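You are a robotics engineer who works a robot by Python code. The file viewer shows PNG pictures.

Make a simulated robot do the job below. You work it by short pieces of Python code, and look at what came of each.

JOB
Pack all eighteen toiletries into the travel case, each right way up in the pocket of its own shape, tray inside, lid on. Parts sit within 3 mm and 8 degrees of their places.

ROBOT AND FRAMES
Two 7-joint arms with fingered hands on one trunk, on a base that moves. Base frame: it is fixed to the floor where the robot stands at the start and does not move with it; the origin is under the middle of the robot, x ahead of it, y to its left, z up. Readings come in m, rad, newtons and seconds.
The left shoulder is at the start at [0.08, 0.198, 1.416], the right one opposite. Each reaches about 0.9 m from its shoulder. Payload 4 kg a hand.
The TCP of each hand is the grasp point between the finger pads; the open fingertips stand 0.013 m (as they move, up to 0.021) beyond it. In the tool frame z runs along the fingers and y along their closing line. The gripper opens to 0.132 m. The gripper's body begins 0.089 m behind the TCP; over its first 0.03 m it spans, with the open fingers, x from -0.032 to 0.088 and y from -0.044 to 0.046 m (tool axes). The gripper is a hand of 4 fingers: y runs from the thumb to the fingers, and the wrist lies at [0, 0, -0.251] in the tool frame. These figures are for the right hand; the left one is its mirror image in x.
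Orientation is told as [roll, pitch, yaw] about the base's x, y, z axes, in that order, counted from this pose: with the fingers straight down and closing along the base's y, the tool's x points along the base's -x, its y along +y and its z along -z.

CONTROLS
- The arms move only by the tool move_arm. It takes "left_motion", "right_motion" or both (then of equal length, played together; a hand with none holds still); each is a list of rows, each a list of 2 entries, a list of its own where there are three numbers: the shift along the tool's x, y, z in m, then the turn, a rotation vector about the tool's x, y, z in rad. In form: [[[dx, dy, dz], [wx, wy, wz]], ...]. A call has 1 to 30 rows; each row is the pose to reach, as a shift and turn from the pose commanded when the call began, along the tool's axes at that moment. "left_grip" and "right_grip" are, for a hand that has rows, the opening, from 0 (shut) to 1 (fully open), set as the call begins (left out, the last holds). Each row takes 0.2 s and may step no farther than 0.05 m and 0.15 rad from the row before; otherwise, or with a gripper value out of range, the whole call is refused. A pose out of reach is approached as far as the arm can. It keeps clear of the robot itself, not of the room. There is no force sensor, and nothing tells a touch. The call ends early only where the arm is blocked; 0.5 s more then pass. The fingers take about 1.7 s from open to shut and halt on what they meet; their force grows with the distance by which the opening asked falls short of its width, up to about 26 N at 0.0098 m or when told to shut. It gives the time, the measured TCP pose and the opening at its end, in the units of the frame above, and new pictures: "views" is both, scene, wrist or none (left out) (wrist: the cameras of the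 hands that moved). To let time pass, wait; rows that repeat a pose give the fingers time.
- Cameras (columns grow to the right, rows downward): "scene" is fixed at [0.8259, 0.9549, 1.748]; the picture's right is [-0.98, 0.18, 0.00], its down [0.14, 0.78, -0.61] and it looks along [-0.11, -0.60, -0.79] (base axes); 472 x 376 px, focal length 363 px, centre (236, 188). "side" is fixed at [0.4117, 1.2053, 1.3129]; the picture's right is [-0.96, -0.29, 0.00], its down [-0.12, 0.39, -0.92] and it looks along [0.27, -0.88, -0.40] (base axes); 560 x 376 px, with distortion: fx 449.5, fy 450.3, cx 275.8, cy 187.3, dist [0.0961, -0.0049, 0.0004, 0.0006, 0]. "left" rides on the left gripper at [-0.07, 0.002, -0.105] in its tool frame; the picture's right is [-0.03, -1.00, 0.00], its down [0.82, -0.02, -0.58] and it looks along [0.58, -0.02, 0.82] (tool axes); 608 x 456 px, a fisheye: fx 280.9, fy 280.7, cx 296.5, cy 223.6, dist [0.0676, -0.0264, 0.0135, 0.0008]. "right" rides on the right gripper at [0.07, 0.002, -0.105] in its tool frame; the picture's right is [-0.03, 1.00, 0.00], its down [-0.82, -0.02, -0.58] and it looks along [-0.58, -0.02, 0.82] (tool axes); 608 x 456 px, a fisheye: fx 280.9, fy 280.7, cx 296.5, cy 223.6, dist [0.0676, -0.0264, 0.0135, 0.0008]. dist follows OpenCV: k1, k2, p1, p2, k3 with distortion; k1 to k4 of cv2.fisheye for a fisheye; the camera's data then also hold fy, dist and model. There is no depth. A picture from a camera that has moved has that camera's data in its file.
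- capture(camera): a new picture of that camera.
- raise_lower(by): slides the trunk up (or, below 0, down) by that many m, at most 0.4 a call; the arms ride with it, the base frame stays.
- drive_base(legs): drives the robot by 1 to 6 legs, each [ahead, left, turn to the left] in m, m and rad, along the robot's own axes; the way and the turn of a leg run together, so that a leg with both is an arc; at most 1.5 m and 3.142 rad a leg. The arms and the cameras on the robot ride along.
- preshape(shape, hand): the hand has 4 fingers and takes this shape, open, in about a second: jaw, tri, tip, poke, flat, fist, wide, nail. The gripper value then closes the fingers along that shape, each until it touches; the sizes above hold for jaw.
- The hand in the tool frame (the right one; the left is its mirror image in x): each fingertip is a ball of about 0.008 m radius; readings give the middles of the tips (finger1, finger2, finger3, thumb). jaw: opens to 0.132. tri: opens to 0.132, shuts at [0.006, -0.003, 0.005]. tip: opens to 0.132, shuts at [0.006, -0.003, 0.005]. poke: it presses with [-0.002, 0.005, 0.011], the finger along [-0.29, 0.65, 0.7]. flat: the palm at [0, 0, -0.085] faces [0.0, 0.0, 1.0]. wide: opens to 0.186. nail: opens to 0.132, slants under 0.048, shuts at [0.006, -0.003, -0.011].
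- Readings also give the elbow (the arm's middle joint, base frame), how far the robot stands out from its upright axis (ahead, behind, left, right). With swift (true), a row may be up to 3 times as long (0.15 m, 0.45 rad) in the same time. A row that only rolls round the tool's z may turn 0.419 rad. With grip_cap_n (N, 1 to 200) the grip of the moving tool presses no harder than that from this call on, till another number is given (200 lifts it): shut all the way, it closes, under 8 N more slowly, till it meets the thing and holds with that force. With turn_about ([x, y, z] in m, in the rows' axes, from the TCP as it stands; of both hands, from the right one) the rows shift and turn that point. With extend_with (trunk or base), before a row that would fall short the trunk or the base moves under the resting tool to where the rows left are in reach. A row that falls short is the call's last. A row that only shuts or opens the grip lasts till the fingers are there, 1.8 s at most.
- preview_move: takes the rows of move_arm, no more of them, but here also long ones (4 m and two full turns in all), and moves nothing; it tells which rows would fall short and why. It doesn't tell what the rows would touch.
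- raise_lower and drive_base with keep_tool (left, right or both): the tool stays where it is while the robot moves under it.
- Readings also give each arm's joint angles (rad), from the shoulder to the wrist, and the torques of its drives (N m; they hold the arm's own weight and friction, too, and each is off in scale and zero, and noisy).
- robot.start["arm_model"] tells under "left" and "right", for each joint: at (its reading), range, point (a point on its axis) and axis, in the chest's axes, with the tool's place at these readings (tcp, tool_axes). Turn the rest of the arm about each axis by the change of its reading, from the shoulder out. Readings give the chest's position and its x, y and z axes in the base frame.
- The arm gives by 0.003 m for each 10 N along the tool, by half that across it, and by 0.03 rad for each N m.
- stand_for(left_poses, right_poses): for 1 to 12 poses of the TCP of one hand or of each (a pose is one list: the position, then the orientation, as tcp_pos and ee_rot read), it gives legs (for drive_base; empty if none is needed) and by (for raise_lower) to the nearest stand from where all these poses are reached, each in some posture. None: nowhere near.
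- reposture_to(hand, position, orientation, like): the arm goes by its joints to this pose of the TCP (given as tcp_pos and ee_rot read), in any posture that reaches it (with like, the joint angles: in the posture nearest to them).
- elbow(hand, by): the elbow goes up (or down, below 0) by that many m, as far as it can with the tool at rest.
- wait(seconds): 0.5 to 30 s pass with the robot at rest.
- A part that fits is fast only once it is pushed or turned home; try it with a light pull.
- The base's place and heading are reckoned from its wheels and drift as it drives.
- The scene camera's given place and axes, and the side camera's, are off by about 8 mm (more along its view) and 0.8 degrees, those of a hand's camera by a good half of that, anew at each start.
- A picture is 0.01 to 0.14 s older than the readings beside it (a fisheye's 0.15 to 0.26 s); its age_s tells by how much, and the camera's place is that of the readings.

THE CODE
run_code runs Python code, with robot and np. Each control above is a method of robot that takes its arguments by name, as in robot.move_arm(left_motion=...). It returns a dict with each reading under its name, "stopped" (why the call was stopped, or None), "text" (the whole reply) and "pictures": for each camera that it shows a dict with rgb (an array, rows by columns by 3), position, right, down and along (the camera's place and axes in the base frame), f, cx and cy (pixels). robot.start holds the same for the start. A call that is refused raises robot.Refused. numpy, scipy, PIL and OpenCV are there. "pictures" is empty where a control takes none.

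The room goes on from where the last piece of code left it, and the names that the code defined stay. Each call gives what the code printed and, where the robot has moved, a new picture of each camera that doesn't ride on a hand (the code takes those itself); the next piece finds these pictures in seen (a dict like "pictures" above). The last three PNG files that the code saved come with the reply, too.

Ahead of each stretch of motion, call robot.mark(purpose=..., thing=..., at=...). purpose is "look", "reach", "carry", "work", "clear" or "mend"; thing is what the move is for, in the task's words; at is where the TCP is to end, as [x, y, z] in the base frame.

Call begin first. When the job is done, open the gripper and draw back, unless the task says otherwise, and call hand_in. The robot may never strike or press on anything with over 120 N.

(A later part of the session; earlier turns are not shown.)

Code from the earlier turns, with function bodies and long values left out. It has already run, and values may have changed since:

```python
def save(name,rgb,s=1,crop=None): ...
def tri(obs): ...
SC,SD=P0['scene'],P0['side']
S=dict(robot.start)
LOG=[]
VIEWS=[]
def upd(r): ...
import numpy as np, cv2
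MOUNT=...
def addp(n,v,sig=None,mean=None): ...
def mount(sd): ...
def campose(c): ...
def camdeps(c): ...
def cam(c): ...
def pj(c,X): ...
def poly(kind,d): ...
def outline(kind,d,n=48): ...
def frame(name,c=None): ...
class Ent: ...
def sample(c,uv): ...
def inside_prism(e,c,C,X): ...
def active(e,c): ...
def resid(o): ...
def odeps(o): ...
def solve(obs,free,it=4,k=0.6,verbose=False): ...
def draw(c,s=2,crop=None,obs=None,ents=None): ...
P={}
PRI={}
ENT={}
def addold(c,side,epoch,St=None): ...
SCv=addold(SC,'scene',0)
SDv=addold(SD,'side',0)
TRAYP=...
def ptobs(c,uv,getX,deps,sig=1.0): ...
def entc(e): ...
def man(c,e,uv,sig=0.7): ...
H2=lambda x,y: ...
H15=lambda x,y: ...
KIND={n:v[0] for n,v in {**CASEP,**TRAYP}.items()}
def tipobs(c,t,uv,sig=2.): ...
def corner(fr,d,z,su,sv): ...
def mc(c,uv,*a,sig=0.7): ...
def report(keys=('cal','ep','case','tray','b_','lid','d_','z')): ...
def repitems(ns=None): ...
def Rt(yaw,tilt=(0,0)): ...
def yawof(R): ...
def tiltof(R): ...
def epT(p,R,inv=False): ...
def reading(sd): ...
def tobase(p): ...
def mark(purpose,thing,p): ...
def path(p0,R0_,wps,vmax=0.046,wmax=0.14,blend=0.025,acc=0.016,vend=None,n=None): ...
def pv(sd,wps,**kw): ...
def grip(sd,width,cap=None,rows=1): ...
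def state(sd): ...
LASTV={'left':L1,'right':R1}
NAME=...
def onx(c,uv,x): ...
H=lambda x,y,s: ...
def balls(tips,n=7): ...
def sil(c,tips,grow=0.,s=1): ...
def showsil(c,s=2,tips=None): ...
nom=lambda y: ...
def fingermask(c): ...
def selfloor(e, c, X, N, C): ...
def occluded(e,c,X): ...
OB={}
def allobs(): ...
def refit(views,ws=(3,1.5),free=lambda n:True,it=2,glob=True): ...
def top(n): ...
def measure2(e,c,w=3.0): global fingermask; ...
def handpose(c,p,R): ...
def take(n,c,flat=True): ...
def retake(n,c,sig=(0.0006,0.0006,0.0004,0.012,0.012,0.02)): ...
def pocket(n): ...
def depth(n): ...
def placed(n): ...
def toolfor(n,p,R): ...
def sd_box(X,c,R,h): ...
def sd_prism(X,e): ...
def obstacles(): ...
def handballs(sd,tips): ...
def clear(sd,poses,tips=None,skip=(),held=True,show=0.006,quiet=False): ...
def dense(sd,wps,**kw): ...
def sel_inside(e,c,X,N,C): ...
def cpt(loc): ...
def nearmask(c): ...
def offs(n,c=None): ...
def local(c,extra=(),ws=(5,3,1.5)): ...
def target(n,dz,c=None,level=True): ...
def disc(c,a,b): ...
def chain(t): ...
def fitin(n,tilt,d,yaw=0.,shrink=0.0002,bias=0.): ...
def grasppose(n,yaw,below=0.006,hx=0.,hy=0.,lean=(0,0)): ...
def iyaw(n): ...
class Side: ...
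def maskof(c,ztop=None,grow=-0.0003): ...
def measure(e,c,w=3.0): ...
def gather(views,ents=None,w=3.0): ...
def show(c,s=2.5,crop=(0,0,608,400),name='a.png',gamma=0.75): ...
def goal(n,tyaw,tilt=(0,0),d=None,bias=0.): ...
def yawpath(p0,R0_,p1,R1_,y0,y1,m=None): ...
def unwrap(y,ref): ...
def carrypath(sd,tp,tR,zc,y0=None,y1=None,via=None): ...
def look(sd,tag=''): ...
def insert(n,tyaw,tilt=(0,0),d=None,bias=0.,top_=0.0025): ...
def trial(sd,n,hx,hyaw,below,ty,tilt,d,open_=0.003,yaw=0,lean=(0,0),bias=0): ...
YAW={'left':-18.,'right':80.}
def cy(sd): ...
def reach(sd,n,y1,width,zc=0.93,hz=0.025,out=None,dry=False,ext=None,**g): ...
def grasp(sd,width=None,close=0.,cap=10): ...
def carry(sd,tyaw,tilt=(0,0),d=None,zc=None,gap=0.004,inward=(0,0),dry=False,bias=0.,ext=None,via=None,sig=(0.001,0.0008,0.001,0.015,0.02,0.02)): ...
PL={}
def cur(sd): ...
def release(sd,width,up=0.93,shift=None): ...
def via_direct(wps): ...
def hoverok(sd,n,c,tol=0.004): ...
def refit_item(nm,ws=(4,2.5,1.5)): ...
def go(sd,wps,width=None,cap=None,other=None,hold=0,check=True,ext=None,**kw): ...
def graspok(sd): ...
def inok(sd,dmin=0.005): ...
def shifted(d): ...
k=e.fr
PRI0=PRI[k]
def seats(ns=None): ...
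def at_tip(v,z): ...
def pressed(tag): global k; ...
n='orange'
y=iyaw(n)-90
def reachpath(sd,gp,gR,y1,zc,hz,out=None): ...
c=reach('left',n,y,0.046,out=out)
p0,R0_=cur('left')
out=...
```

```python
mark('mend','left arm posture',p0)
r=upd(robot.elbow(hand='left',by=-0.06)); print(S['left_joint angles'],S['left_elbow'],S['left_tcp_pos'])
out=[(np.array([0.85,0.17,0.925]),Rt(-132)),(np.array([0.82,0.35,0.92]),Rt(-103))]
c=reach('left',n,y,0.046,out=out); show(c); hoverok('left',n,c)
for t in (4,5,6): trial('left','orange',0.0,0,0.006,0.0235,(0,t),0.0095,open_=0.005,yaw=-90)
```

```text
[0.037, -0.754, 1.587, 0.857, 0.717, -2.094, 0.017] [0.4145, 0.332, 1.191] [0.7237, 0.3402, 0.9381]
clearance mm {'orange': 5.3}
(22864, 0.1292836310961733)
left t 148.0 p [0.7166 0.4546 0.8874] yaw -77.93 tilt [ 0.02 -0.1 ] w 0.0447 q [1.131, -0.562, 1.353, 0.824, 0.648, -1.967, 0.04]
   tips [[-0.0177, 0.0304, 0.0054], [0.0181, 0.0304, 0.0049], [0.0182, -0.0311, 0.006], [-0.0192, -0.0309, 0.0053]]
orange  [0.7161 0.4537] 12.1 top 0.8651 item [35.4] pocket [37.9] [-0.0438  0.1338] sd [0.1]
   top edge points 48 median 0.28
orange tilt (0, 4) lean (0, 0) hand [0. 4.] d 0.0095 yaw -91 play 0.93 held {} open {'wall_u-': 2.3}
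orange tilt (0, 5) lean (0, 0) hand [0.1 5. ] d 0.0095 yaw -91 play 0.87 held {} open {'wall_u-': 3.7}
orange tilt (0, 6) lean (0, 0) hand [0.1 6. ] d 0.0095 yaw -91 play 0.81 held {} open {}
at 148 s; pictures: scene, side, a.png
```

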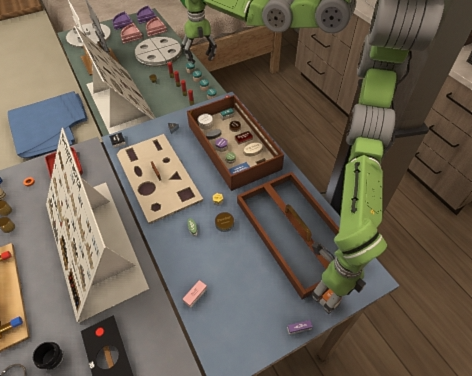

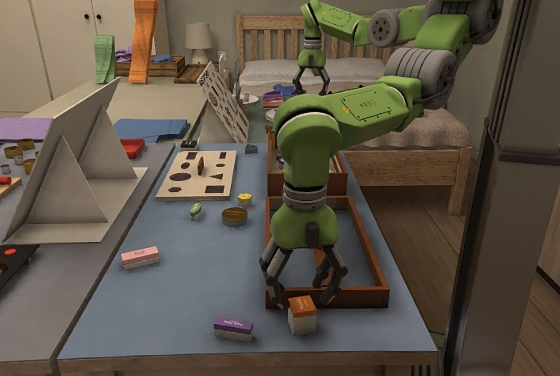

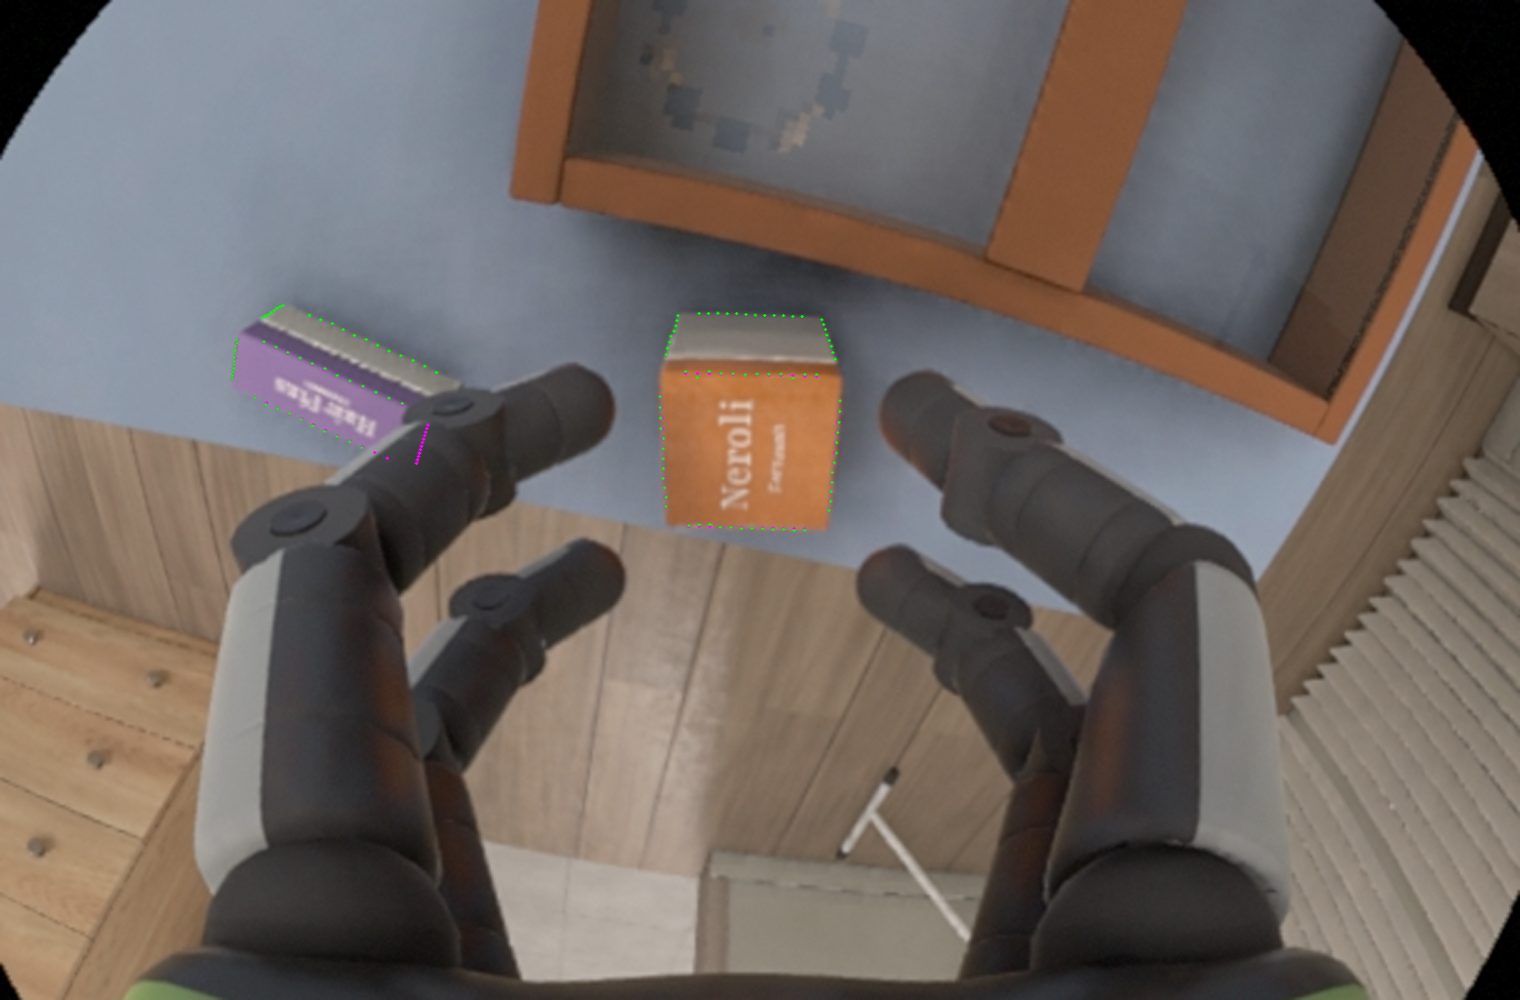

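```python
c=grasp('left'); show(c); graspok('left'); print(S['chest position'])
def via_or(wps):
    a,b,hov=wps[0],wps[-2],wps[-1]
    return [(np.r_[a[0][:2]+[0.005,0],0.915],a[1]),(np.array([0.86,0.33,0.92]),Rt(-82)),(np.array([0.88,0.12,0.935]),Rt(-86)),(np.array([0.81,-0.06,0.952]),Rt(-90,(0,3))),(np.r_[b[0][:2]+[0.015,-0.008],0.952],b[1]),(b[0]*[1,1,0]+[0,0,0.91],b[1]),hov]
carry('left',-90,(0,5.5),0.0095,inward=(0.006,-0.004),via=via_or,dry=True)
```

```text
clearance mm {'orange': 4.7}
left t 150.2 p [0.7157 0.4535 0.8649] yaw -77.97 tilt [-0.05 -0.04] w 0.029 q [1.131, -0.529, 1.286, 0.805, 0.609, -1.897, 0.003]
   tips [[-0.0181, 0.0213, 0.0044], [0.0181, 0.0229, 0.0049], [0.0174, -0.0236, 0.005], [-0.019, -0.0186, 0.004]]
   aim [0.7161 0.4537 0.8641] -77.9 in hand [-0.0001 -0.0006  0.0429  0.0042  0.0041  1.5372]
   top edge points 71 median 0.22
[0.3052, 0.1306, 1.3957]
clearance mm {}
clearance mm {}
every row is in reach 0.0008400223466945469
at 150 s; pictures: scene, side, a.png
```

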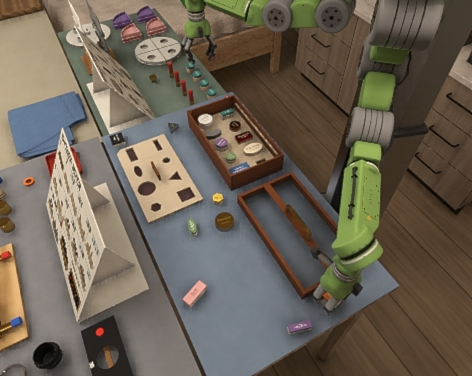

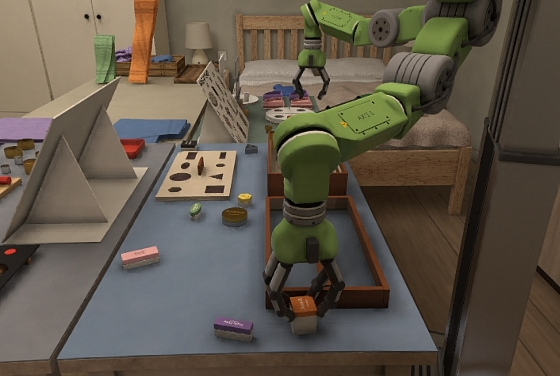

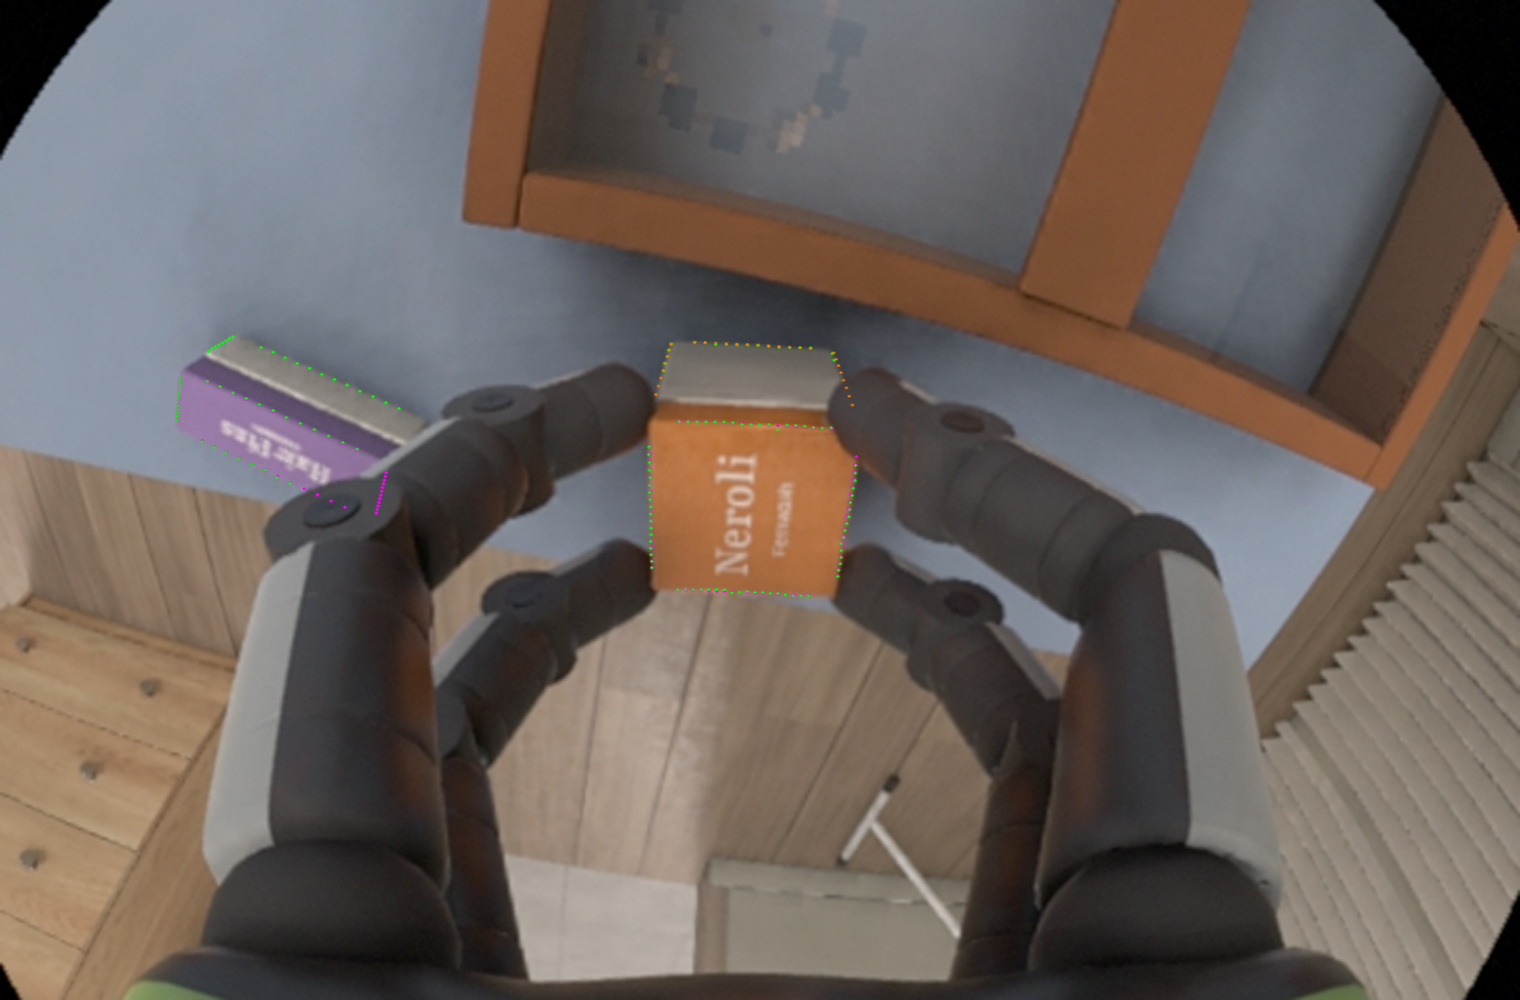

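```python
tp=goal(n,-90,(0,5.5),0.0095)[0]; mark('carry',NAME[n],tp)
print(S['trunk travel left (down, up)'])
r=upd(robot.raise_lower(by=0.03)); LASTV['left']=None; LASTV['right']=None; state('left'); print(S['trunk travel left (down, up)'])
_go=go
def go(sd,wps,**kw):
    if CAP.get(sd) and 'cap' not in kw: kw['cap']=CAP.pop(sd)
    return _go(sd,wps,**kw)
CAP={'left':7}
c=carry('left',-90,(0,5.5),0.0095,inward=(0.006,-0.004),via=via_or,gap=0.005,sig=(0.0015,0.0015,0.001,0.02,0.02,0.08)); show(c)
```

```text
[-0.807, 0.033]
left t 151.2 p [0.7148 0.4525 0.8947] yaw -77.93 tilt [ 0.02 -0.11] w 0.0295 q [1.129, -0.529, 1.283, 0.819, 0.616, -1.911, 0.012]
   tips [[-0.018, 0.0197, 0.0034], [0.0181, 0.0229, 0.0049], [0.0174, -0.0236, 0.005], [-0.019, -0.0186, 0.004]]
[-0.837, 0.003]
clearance mm {}
clearance mm {}
(23366, 0.13005948760566877)
orange foot - pocket mm [-0.13  1.16  9.43] yaw -4.54 tilt [-0.5   4.34] hand [-0.0001 -0.0004  0.0413  0.0249 -0.0058  1.462 ] view [-0.0004 -0.0004  0.0002 -0.0006  0.0001 -0.0001]
left t 156.8 p [ 0.6303 -0.0337  0.8915] yaw -88.86 tilt [-0.2   5.76] w 0.0281 q [-0.552, -0.937, 1.553, 0.853, 0.668, -1.857, 1.47]
   tips [[-0.018, 0.0197, 0.0034], [0.0181, 0.0229, 0.0049], [0.0175, -0.0231, 0.0049], [-0.019, -0.0186, 0.004]]
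at 157 s; pictures: scene, side, a.png
```

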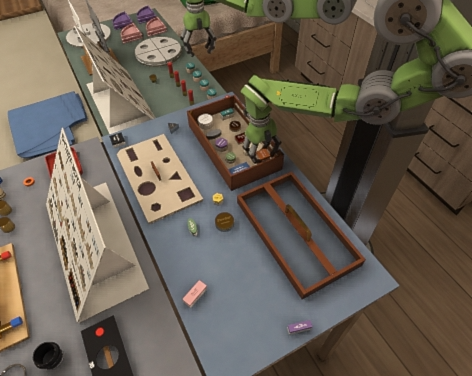

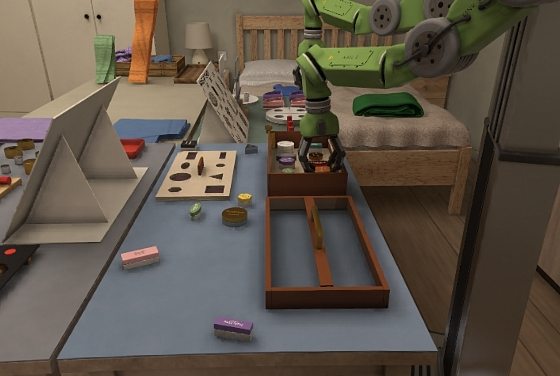

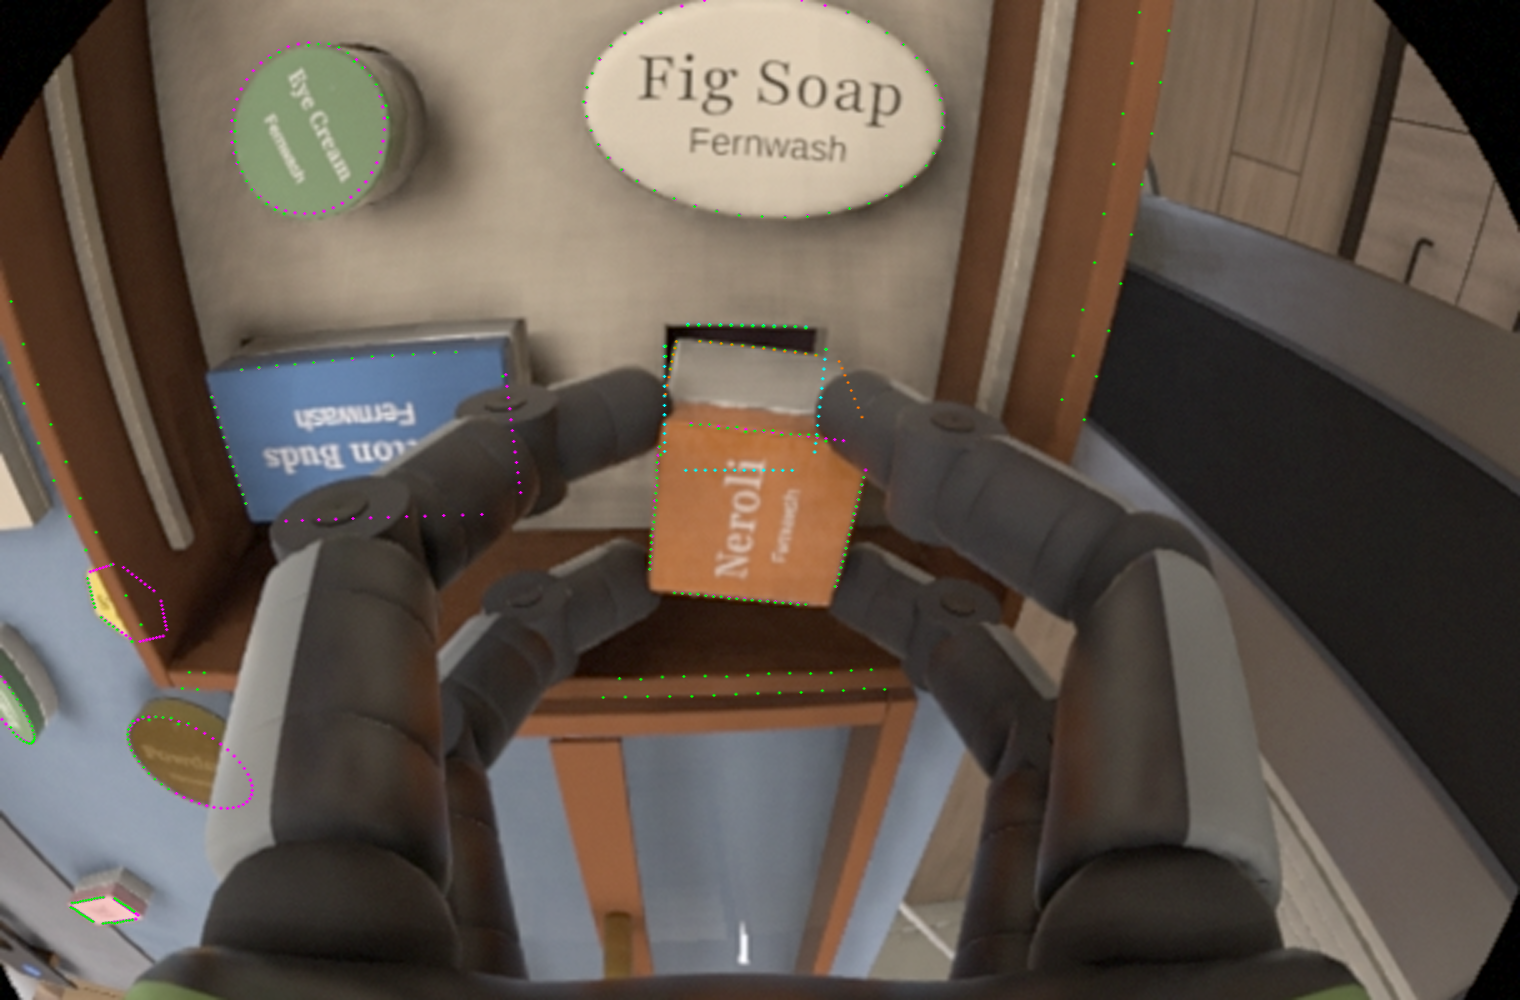

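```python
def reseat(m,i,sig=(0.001,0.001,0.003,0.04,0.05,0.05)):
    e=ENT[m]; e.valid=[e.valid[0],i]; ENT['old%d_%s'%(i,m)]=e; k2='s_%s%d'%(m,i); sg=np.array(sig); sg[3]=sg[3] if KIND[m]!='circle' else 1e-4
    addp(k2,P[e.fr],sg); ENT[m]=Ent(m,e.kind,e.dim,k2,z=e.z,mode='top',valid=[i,10**9]); return k2
i0=[v['id'] for v in VIEWS if v['tag']=='above blue'][0]; k2=reseat('ground',i0)
print(refit([v for v in VIEWS[i0:]],(3,1.5),it=1)); offs(n)
c=insert(n,*PL['left']); show(c); seats()
```

```text
(23446, 0.1303711633916712)
orange foot - pocket mm [-0.21  1.18  9.22] yaw -4.46 tilt [-0.78  4.41] hand [-0.0001 -0.0005  0.0414  0.0236 -0.0109  1.4632] view [-0.0004 -0.0004  0.0002 -0.0003  0.0002 -0.0001]
clearance mm {}
orange foot - pocket mm [-0.43  0.39 -6.97] yaw -0.25 tilt [0.15 6.19] hand [-0.0004 -0.0007  0.041   0.0135 -0.0119  1.4563] view [ 0.0015  0.0006  0.0003 -0.0005  0.0009  0.0009]
left t 159.0 p [ 0.6311 -0.0348  0.8746] yaw -84.30 tilt [0.75 7.02] w 0.0308 q [-0.55, -0.857, 1.491, 0.815, 0.677, -1.866, 1.552]
   tips [[-0.018, 0.0197, 0.0034], [0.0186, 0.0234, 0.0051], [0.0175, -0.0231, 0.0049], [-0.019, -0.0191, 0.0039]]
   aim [ 0.6308 -0.0354  0.8743] -84.43 [0.55 6.89] play 0.82
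ground  [  0.   -0.2 -11.5] yaw 0.0 tilt [-1.7 -0.1] sd z 0.3
teal    [ -0.9  -0.3 -11.1] yaw 0.4 tilt [-1.1  0.4] sd z 0.1
brown   [  0.1  -0.1 -11.4] yaw -0.0 tilt [0.4 0.6] sd z 0.2
gray    [  0.2   0.9 -11. ] yaw -0.1 tilt [0.5 0.2] sd z 0.2
white   [  0.7  -0.6 -11.4] yaw 0.0 tilt [-0.1  0.1] sd z 0.2
phex    [  1.5   0.2 -11.5] yaw 0.2 tilt [ 0.1 -0.5] sd z 0.1
red     [  1.5  -0.4 -12. ] yaw 1.0 tilt [ 0.5 -1.8] sd z 0.3
soap    [ -0.3  -0.  -11.6] yaw -0.4 tilt [0.7 0.3] sd z 0.2
blue    [-0.   0.1 -9.8] yaw 0.4 tilt [-0.  -0.2] sd z 0.5
at 159 s; pictures: scene, side, a.png
```

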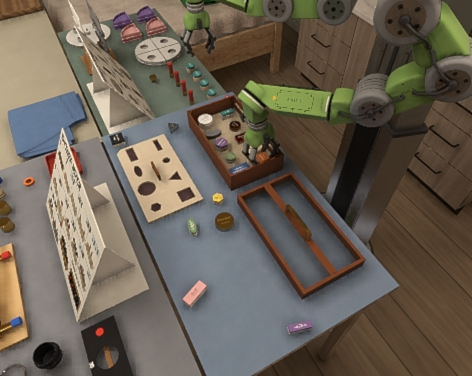

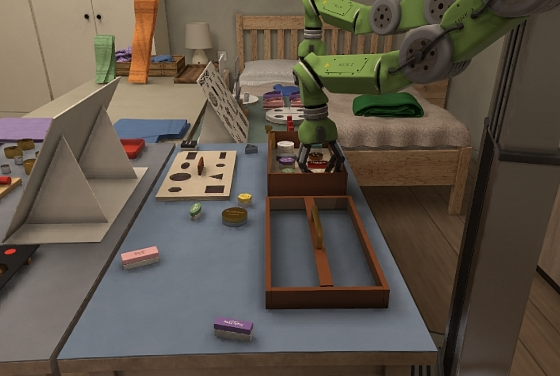

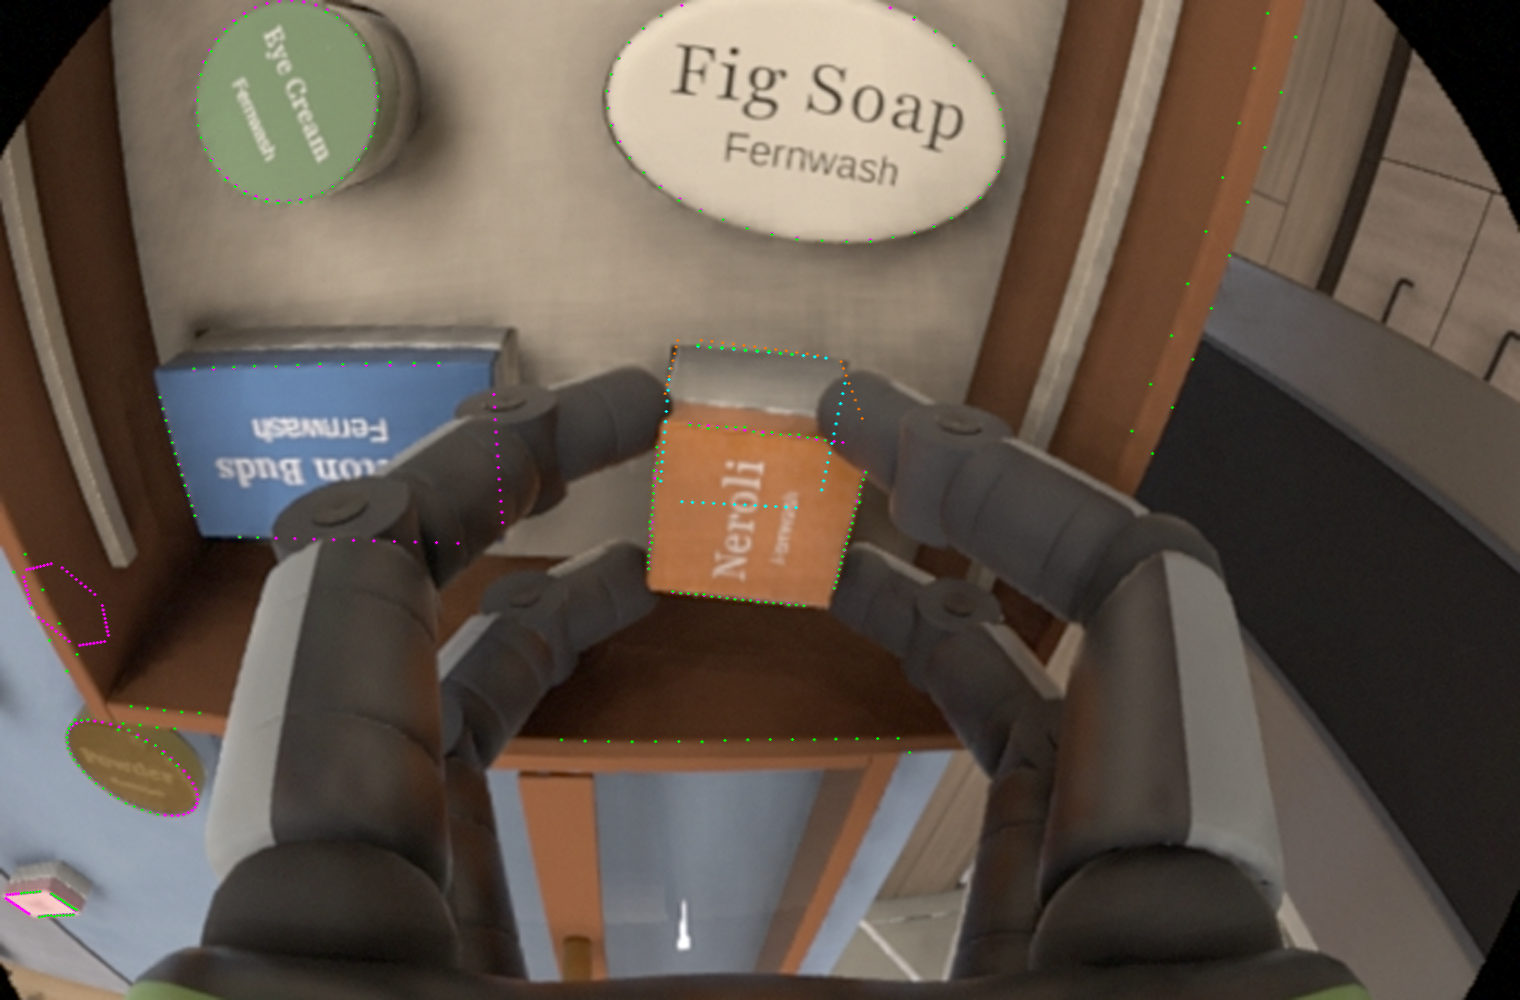

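```python
p0,R0_=cur('left'); up=np.array([0.765,-0.135,0.955])
wps=[(p0+[0.002,0,0.015],R0_),(p0+[0.012,-0.008,0.058],R0_),(up,Rt(-90))]
clear('left',[(p0,R0_)]+dense('left',wps,blend=0.012),nom(0.008+0.0215),held=False,skip=(n,),show=0.006); print(pv('left',wps))
release('left',0.043); mark('clear',NAME[n],up); go('left',wps,blend=0.012,hold=1); YAW['left']=-90
c=look('left','lower layer'); local(c,(ENT['orange'].fr,)); print(refit([c],(2.5,1.5),it=1)); state('left'); seats(); show(c)
sc=robot.capture(camera='scene')['pictures']['scene']; sd_=robot.capture(camera='side')['pictures']['side']
save('b.png',np.hstack([cv2.resize(SC['rgb'][0:160,50:210],None,fx=5,fy=5,interpolation=cv2.INTER_CUBIC),cv2.resize(SD['rgb'][30:190,160:320],None,fx=5,fy=5,interpolation=cv2.INTER_CUBIC)]))
```

```text
clearance mm {'wall_u-': 4.0, 'wall_v+': 4.6}
every row is in reach
(24350, 0.13203701742042925)
left t 162.5 p [ 0.7643 -0.1358  0.9551] yaw -90.05 tilt [0.12 0.28] w 0.0436 q [-0.513, -0.215, 1.377, 0.478, 0.668, -2.005, 1.494]
   tips [[-0.0177, 0.0293, 0.0047], [0.0175, 0.0295, 0.005], [0.0183, -0.029, 0.0047], [-0.0181, -0.0282, 0.0052]]
ground  [ -0.1   0.2 -11.7] yaw 0.0 tilt [-1.  -0.1] sd z 0.3
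teal    [ -0.8  -0.3 -11.1] yaw 0.4 tilt [-1.1  0.4] sd z 0.1
brown   [  0.2  -0.  -11.3] yaw -0.0 tilt [0.5 0.4] sd z 0.1
gray    [  0.2   0.9 -11. ] yaw -0.0 tilt [0.5 0.2] sd z 0.2
white   [  0.6  -0.6 -11.4] yaw 0.0 tilt [-0.1  0.1] sd z 0.2
phex    [  1.5   0.2 -11.5] yaw 0.2 tilt [ 0.1 -0.6] sd z 0.1
red     [  1.   -0.2 -11.6] yaw 0.5 tilt [ 0.5 -1. ] sd z 0.1
soap    [ -0.3   0.1 -11.6] yaw -0.4 tilt [1.  0.4] sd z 0.1
blue    [  0.9   0.4 -11. ] yaw 0.3 tilt [ 0.1 -0.9] sd z 0.3
orange  [  0.    0.1 -11. ] yaw -0.0 tilt [0. 0.] sd z 9000.0
at 163 s; pictures: scene, side, a.png, b.png
```

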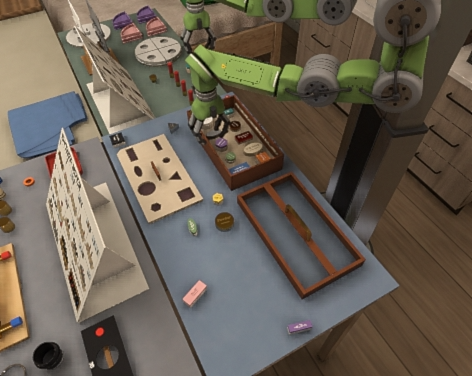

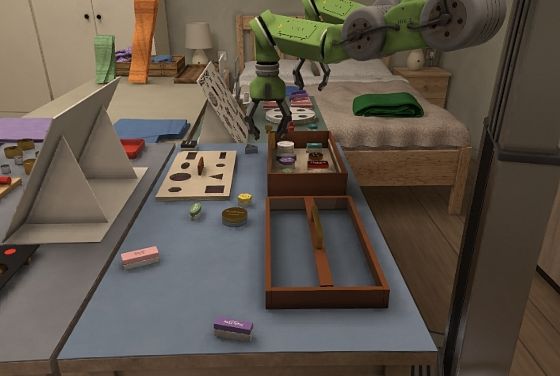

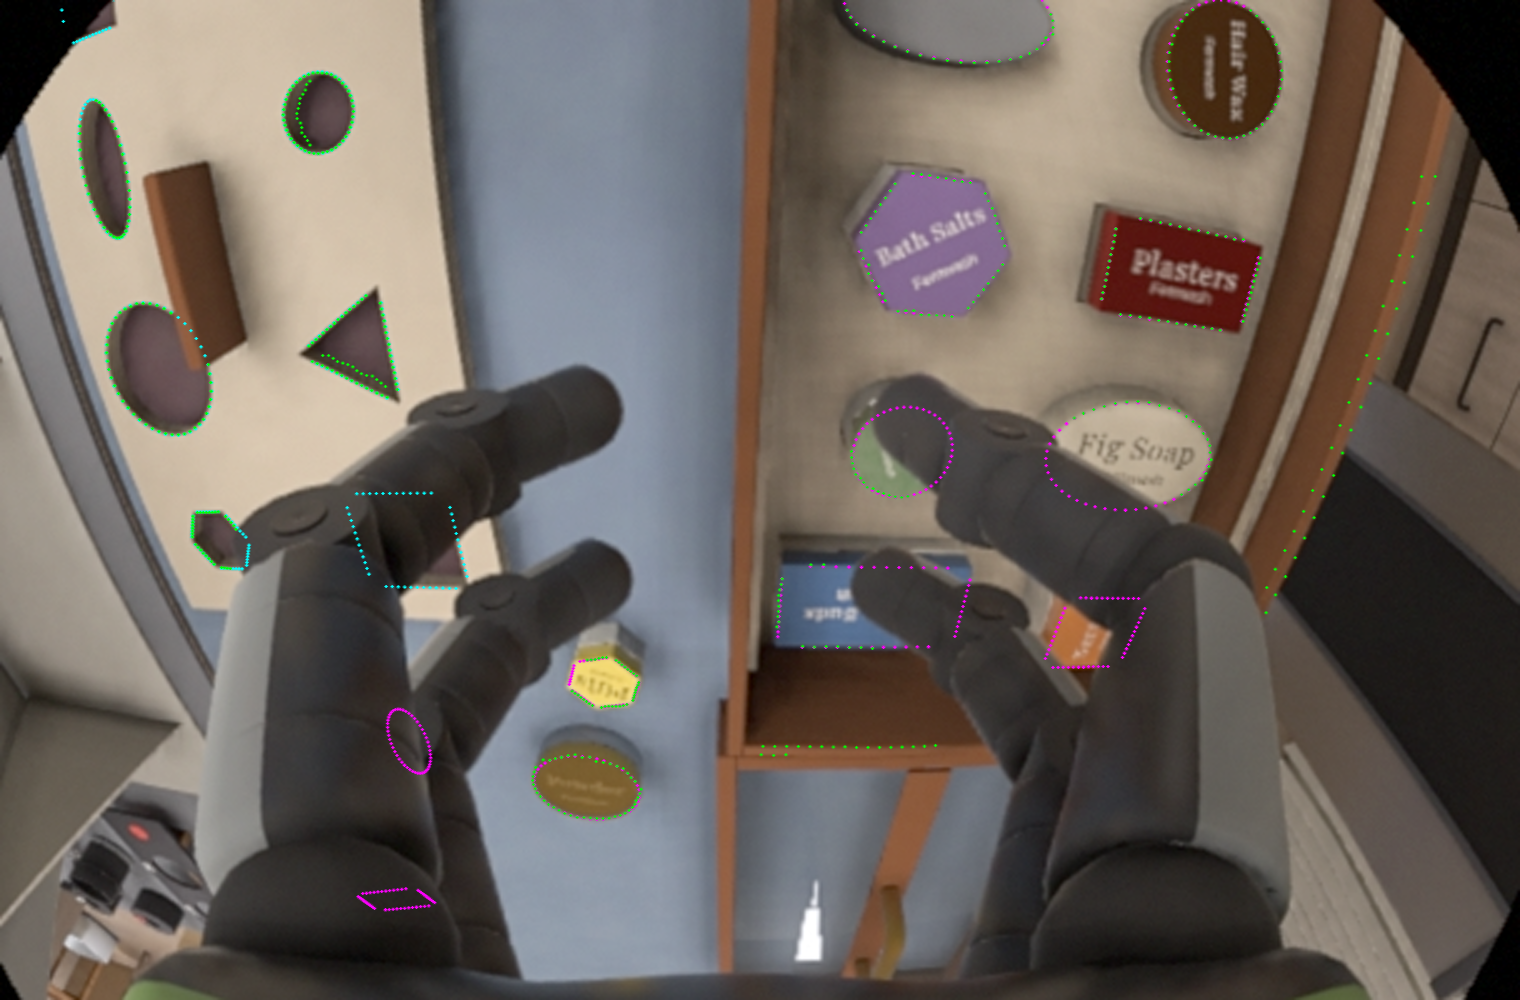

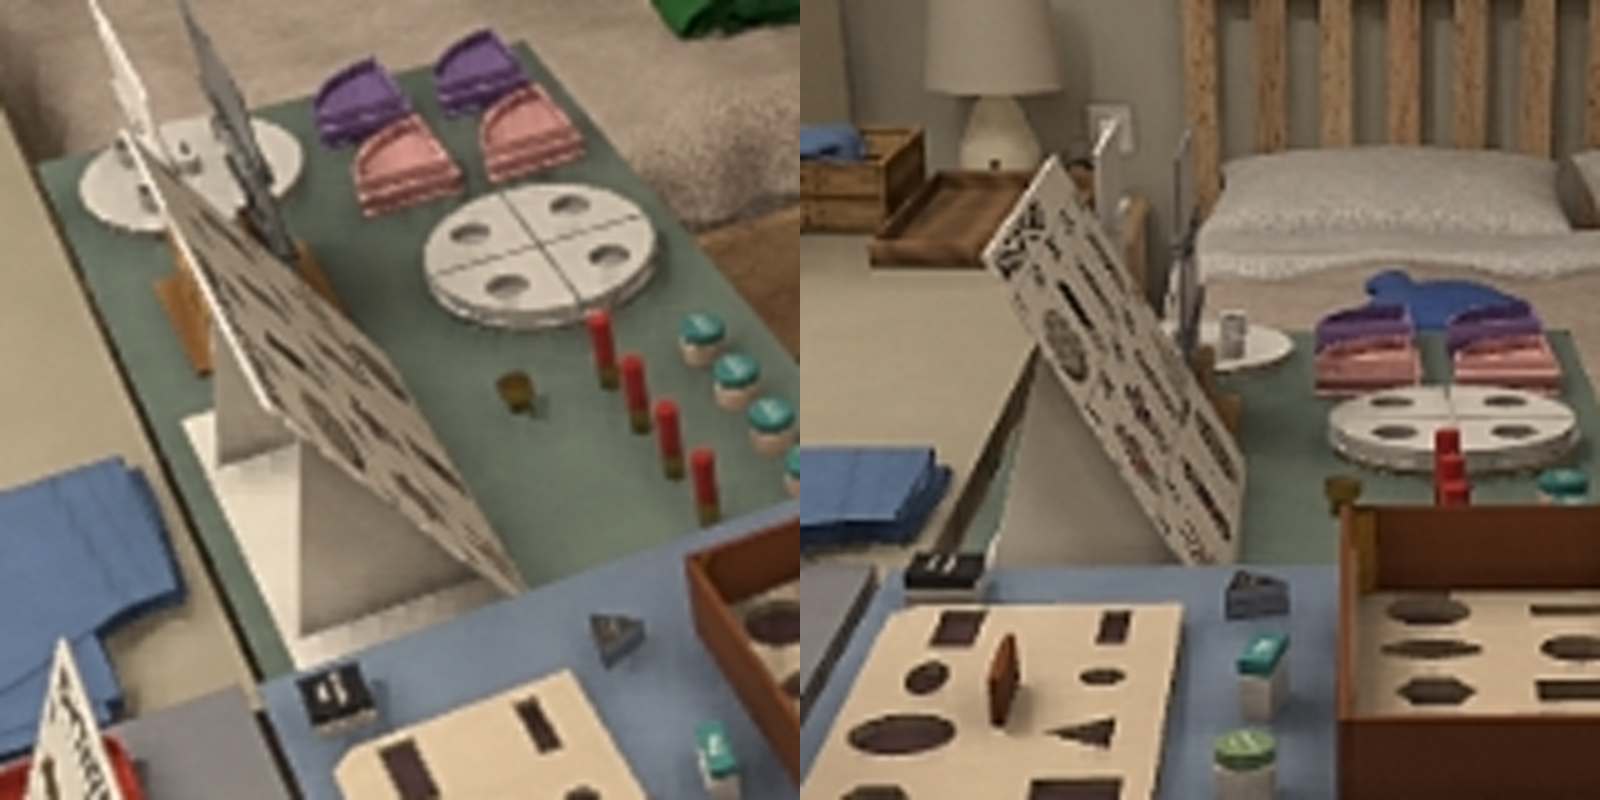

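```python
k1,k2_=cam(SCv),cam(SDv)
E1=tri([(k1,np.array([50+268/5,412/5])),(k2_,np.array([160+183/5,30+258/5]))]); E2=tri([(k1,np.array([50+120/5,133/5])),(k2_,np.array([160+255/5,30+155/5]))]); print(E1,E2)
vp=[v for v in VIEWS if v['tag']=='parked'][0]
print('easel foot',tri([(k1,np.array([50+532/5,600/5])),(cam(vp),np.array(H(355,485,2.5)))]))
print('gray easel',tri([(k1,np.array([62.,129])),(k2_,np.array([117.,82]))]))
addp('d_tray',[0.090,0.168],0.004)
def sel_tray(e,c,X,N,C):
    p,R=frame(e.fr,c); Q=(X-p)@R; return (np.linalg.norm(C-X,axis=1)<0.35)&~((Q[:,0]>0.068)&(Q[:,1]<-0.146))
ENT['tray_out']=Ent('tray_out','rect','d_tray','tray',mode='edge',n=200,sel=sel_tray,bias='b_pocket'); ENT['tray_out'].pol=[-.45,-.35,-.2]
addp('b_tray',[0.25],0.1); ENT['tray_out'].bias='b_tray'
for w in (4,2,1.5):
    for v in VIEWS:
        if v['id'] in OB and v['side'] in MOUNT: OB[v['id']]=[o for o in OB[v['id']] if o['e'].name!='tray_out']+gather([v],[ENT['tray_out']],w)
    r=solve([o for o in allobs() if 'd_tray' in odeps(o)],lambda k:k in('d_tray',),it=3)
print(r,solve(allobs(),lambda k:True,it=2)); report(('d_','z_','b_','case','tray','cal_l','cal_r'))
ob=[o for o in allobs() if 'd_tray' in odeps(o)]
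for s in range(4): print('side',s,np.median(np.concatenate([resid(o)[o['idx']//50==s] for o in ob])).round(2),sum((o['idx']//50==s).sum() for o in ob))
print(np.array([P['l_'+m] for m in TRAYP])*1000)
addp('d_th',[0.004,0.033,0.033])
def tpt(s):
    def f():
        p,R=frame('tray'); return p+R@(P['d_th']*np.array(s))
    return f
v10=VIEWS[10]
TH=[ptobs(c,H(208,161,2.5),tpt([-1,-1,0]),['d_th']),ptobs(c,H(247,339,2.5),tpt([-1,1,0]),['d_th']),ptobs(c,H(144,178,2.5),tpt([1,-1,1]),['d_th']),ptobs(c,H(160,174,2.5),tpt([-1,-1,1]),['d_th']),ptobs(c,H(205,364,2.5),tpt([-1,1,1]),['d_th']),
ptobs(v10,H(817,766,2.5),tpt([-1,-1,0]),['d_th']),ptobs(v10,H(1022,730,2.5),tpt([-1,1,0]),['d_th']),ptobs(v10,H(822,846,2.5),tpt([1,-1,1]),['d_th'])]
solve(TH,lambda k:k=='d_th'); print(P['d_th'],[resid(o).round(1) for o in TH])
```

```text
(array([ 0.9925, -0.4662,  1.0244]), [array([ 0.2, -0.2]), array([-0.3,  0.1])]) (array([ 0.9934, -0.89  ,  1.0235]), [array([ 0.4, -0.5]), array([-0.6,  0.3])])
easel foot (array([ 0.8429, -0.4811,  0.7796]), [array([1.6, 0.6]), array([-4.9, -0.4])])
gray easel (array([ 1.1641, -0.2379,  1.0697]), [array([-1.5,  1.7]), array([ 2.2, -1. ])])
(847, 0.15201424854635556) (25197, 0.13000693165889246)
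cal_left [ 0.0034 -0.0008 -0.0027  0.0014  0.0077  0.0001] [0.0001 0.0001 0.0002 0.0003 0.0004 0.0004]
cal_right [-0.0041 -0.0044  0.0036 -0.0018  0.0019  0.0053] [0.0002 0.0002 0.0002 0.0006 0.0006 0.0006]
b_pocket [-0.2587] [0.011]
b_top [0.0683] [0.0151]
b_line [0.0608] [0.0417]
case [ 0.6682 -0.1694  0.841  -0.0099] [0.0001 0.0001 0.0001 0.0004]
tray [ 0.9547 -0.1723  0.8344  0.0038] [0.0002 0.0002 0.0001 0.0005]
z_rim [0.0557] [0.]
d_rim_in [0.0921 0.1702] [0.0001 0.0001]
d_rim_out [0.0975 0.1756] [0.0001 0.0001]
d_lid_out [0.101  0.1786] [0.0004 0.0004]
d_lid_in [0.093 0.17 ] None
z_cfloor [-0.011] [0.0006]
z_tfloor [-0.0089] [0.0001]
d_ledge [0.0874 0.1507] [0.0003 0.0006]
z_ledge [0.0341] [0.001]
d_tray [0.0908 0.1686] [0.0001 0.0001]
b_tray [0.1792] [0.0546]
side 0 -0.01 347
side 1 -0.0 277
side 2 0.01 97
side 3 0.03 126
[[  50.949   126.3551]
 [  50.9305   41.9211]
 [  50.8151  -42.3098]
 [  44.7818 -126.6101]
 [ -50.7618  126.4699]
 [ -50.7461   42.0086]
 [ -50.801   -42.3956]
 [ -50.7837 -126.6273]]
[0.0027 0.0343 0.0282] [array([0.4, 0.1]), array([0.5, 0.4]), array([ 0.3, -0.5]), array([-1.5, -0.2]), array([-0.2,  1.5]), array([-0.4, -1.3]), array([-2.2, -1.3]), array([ 1.1, -1.7])]
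at 163 s; pictures: none, as the robot has not moved
```

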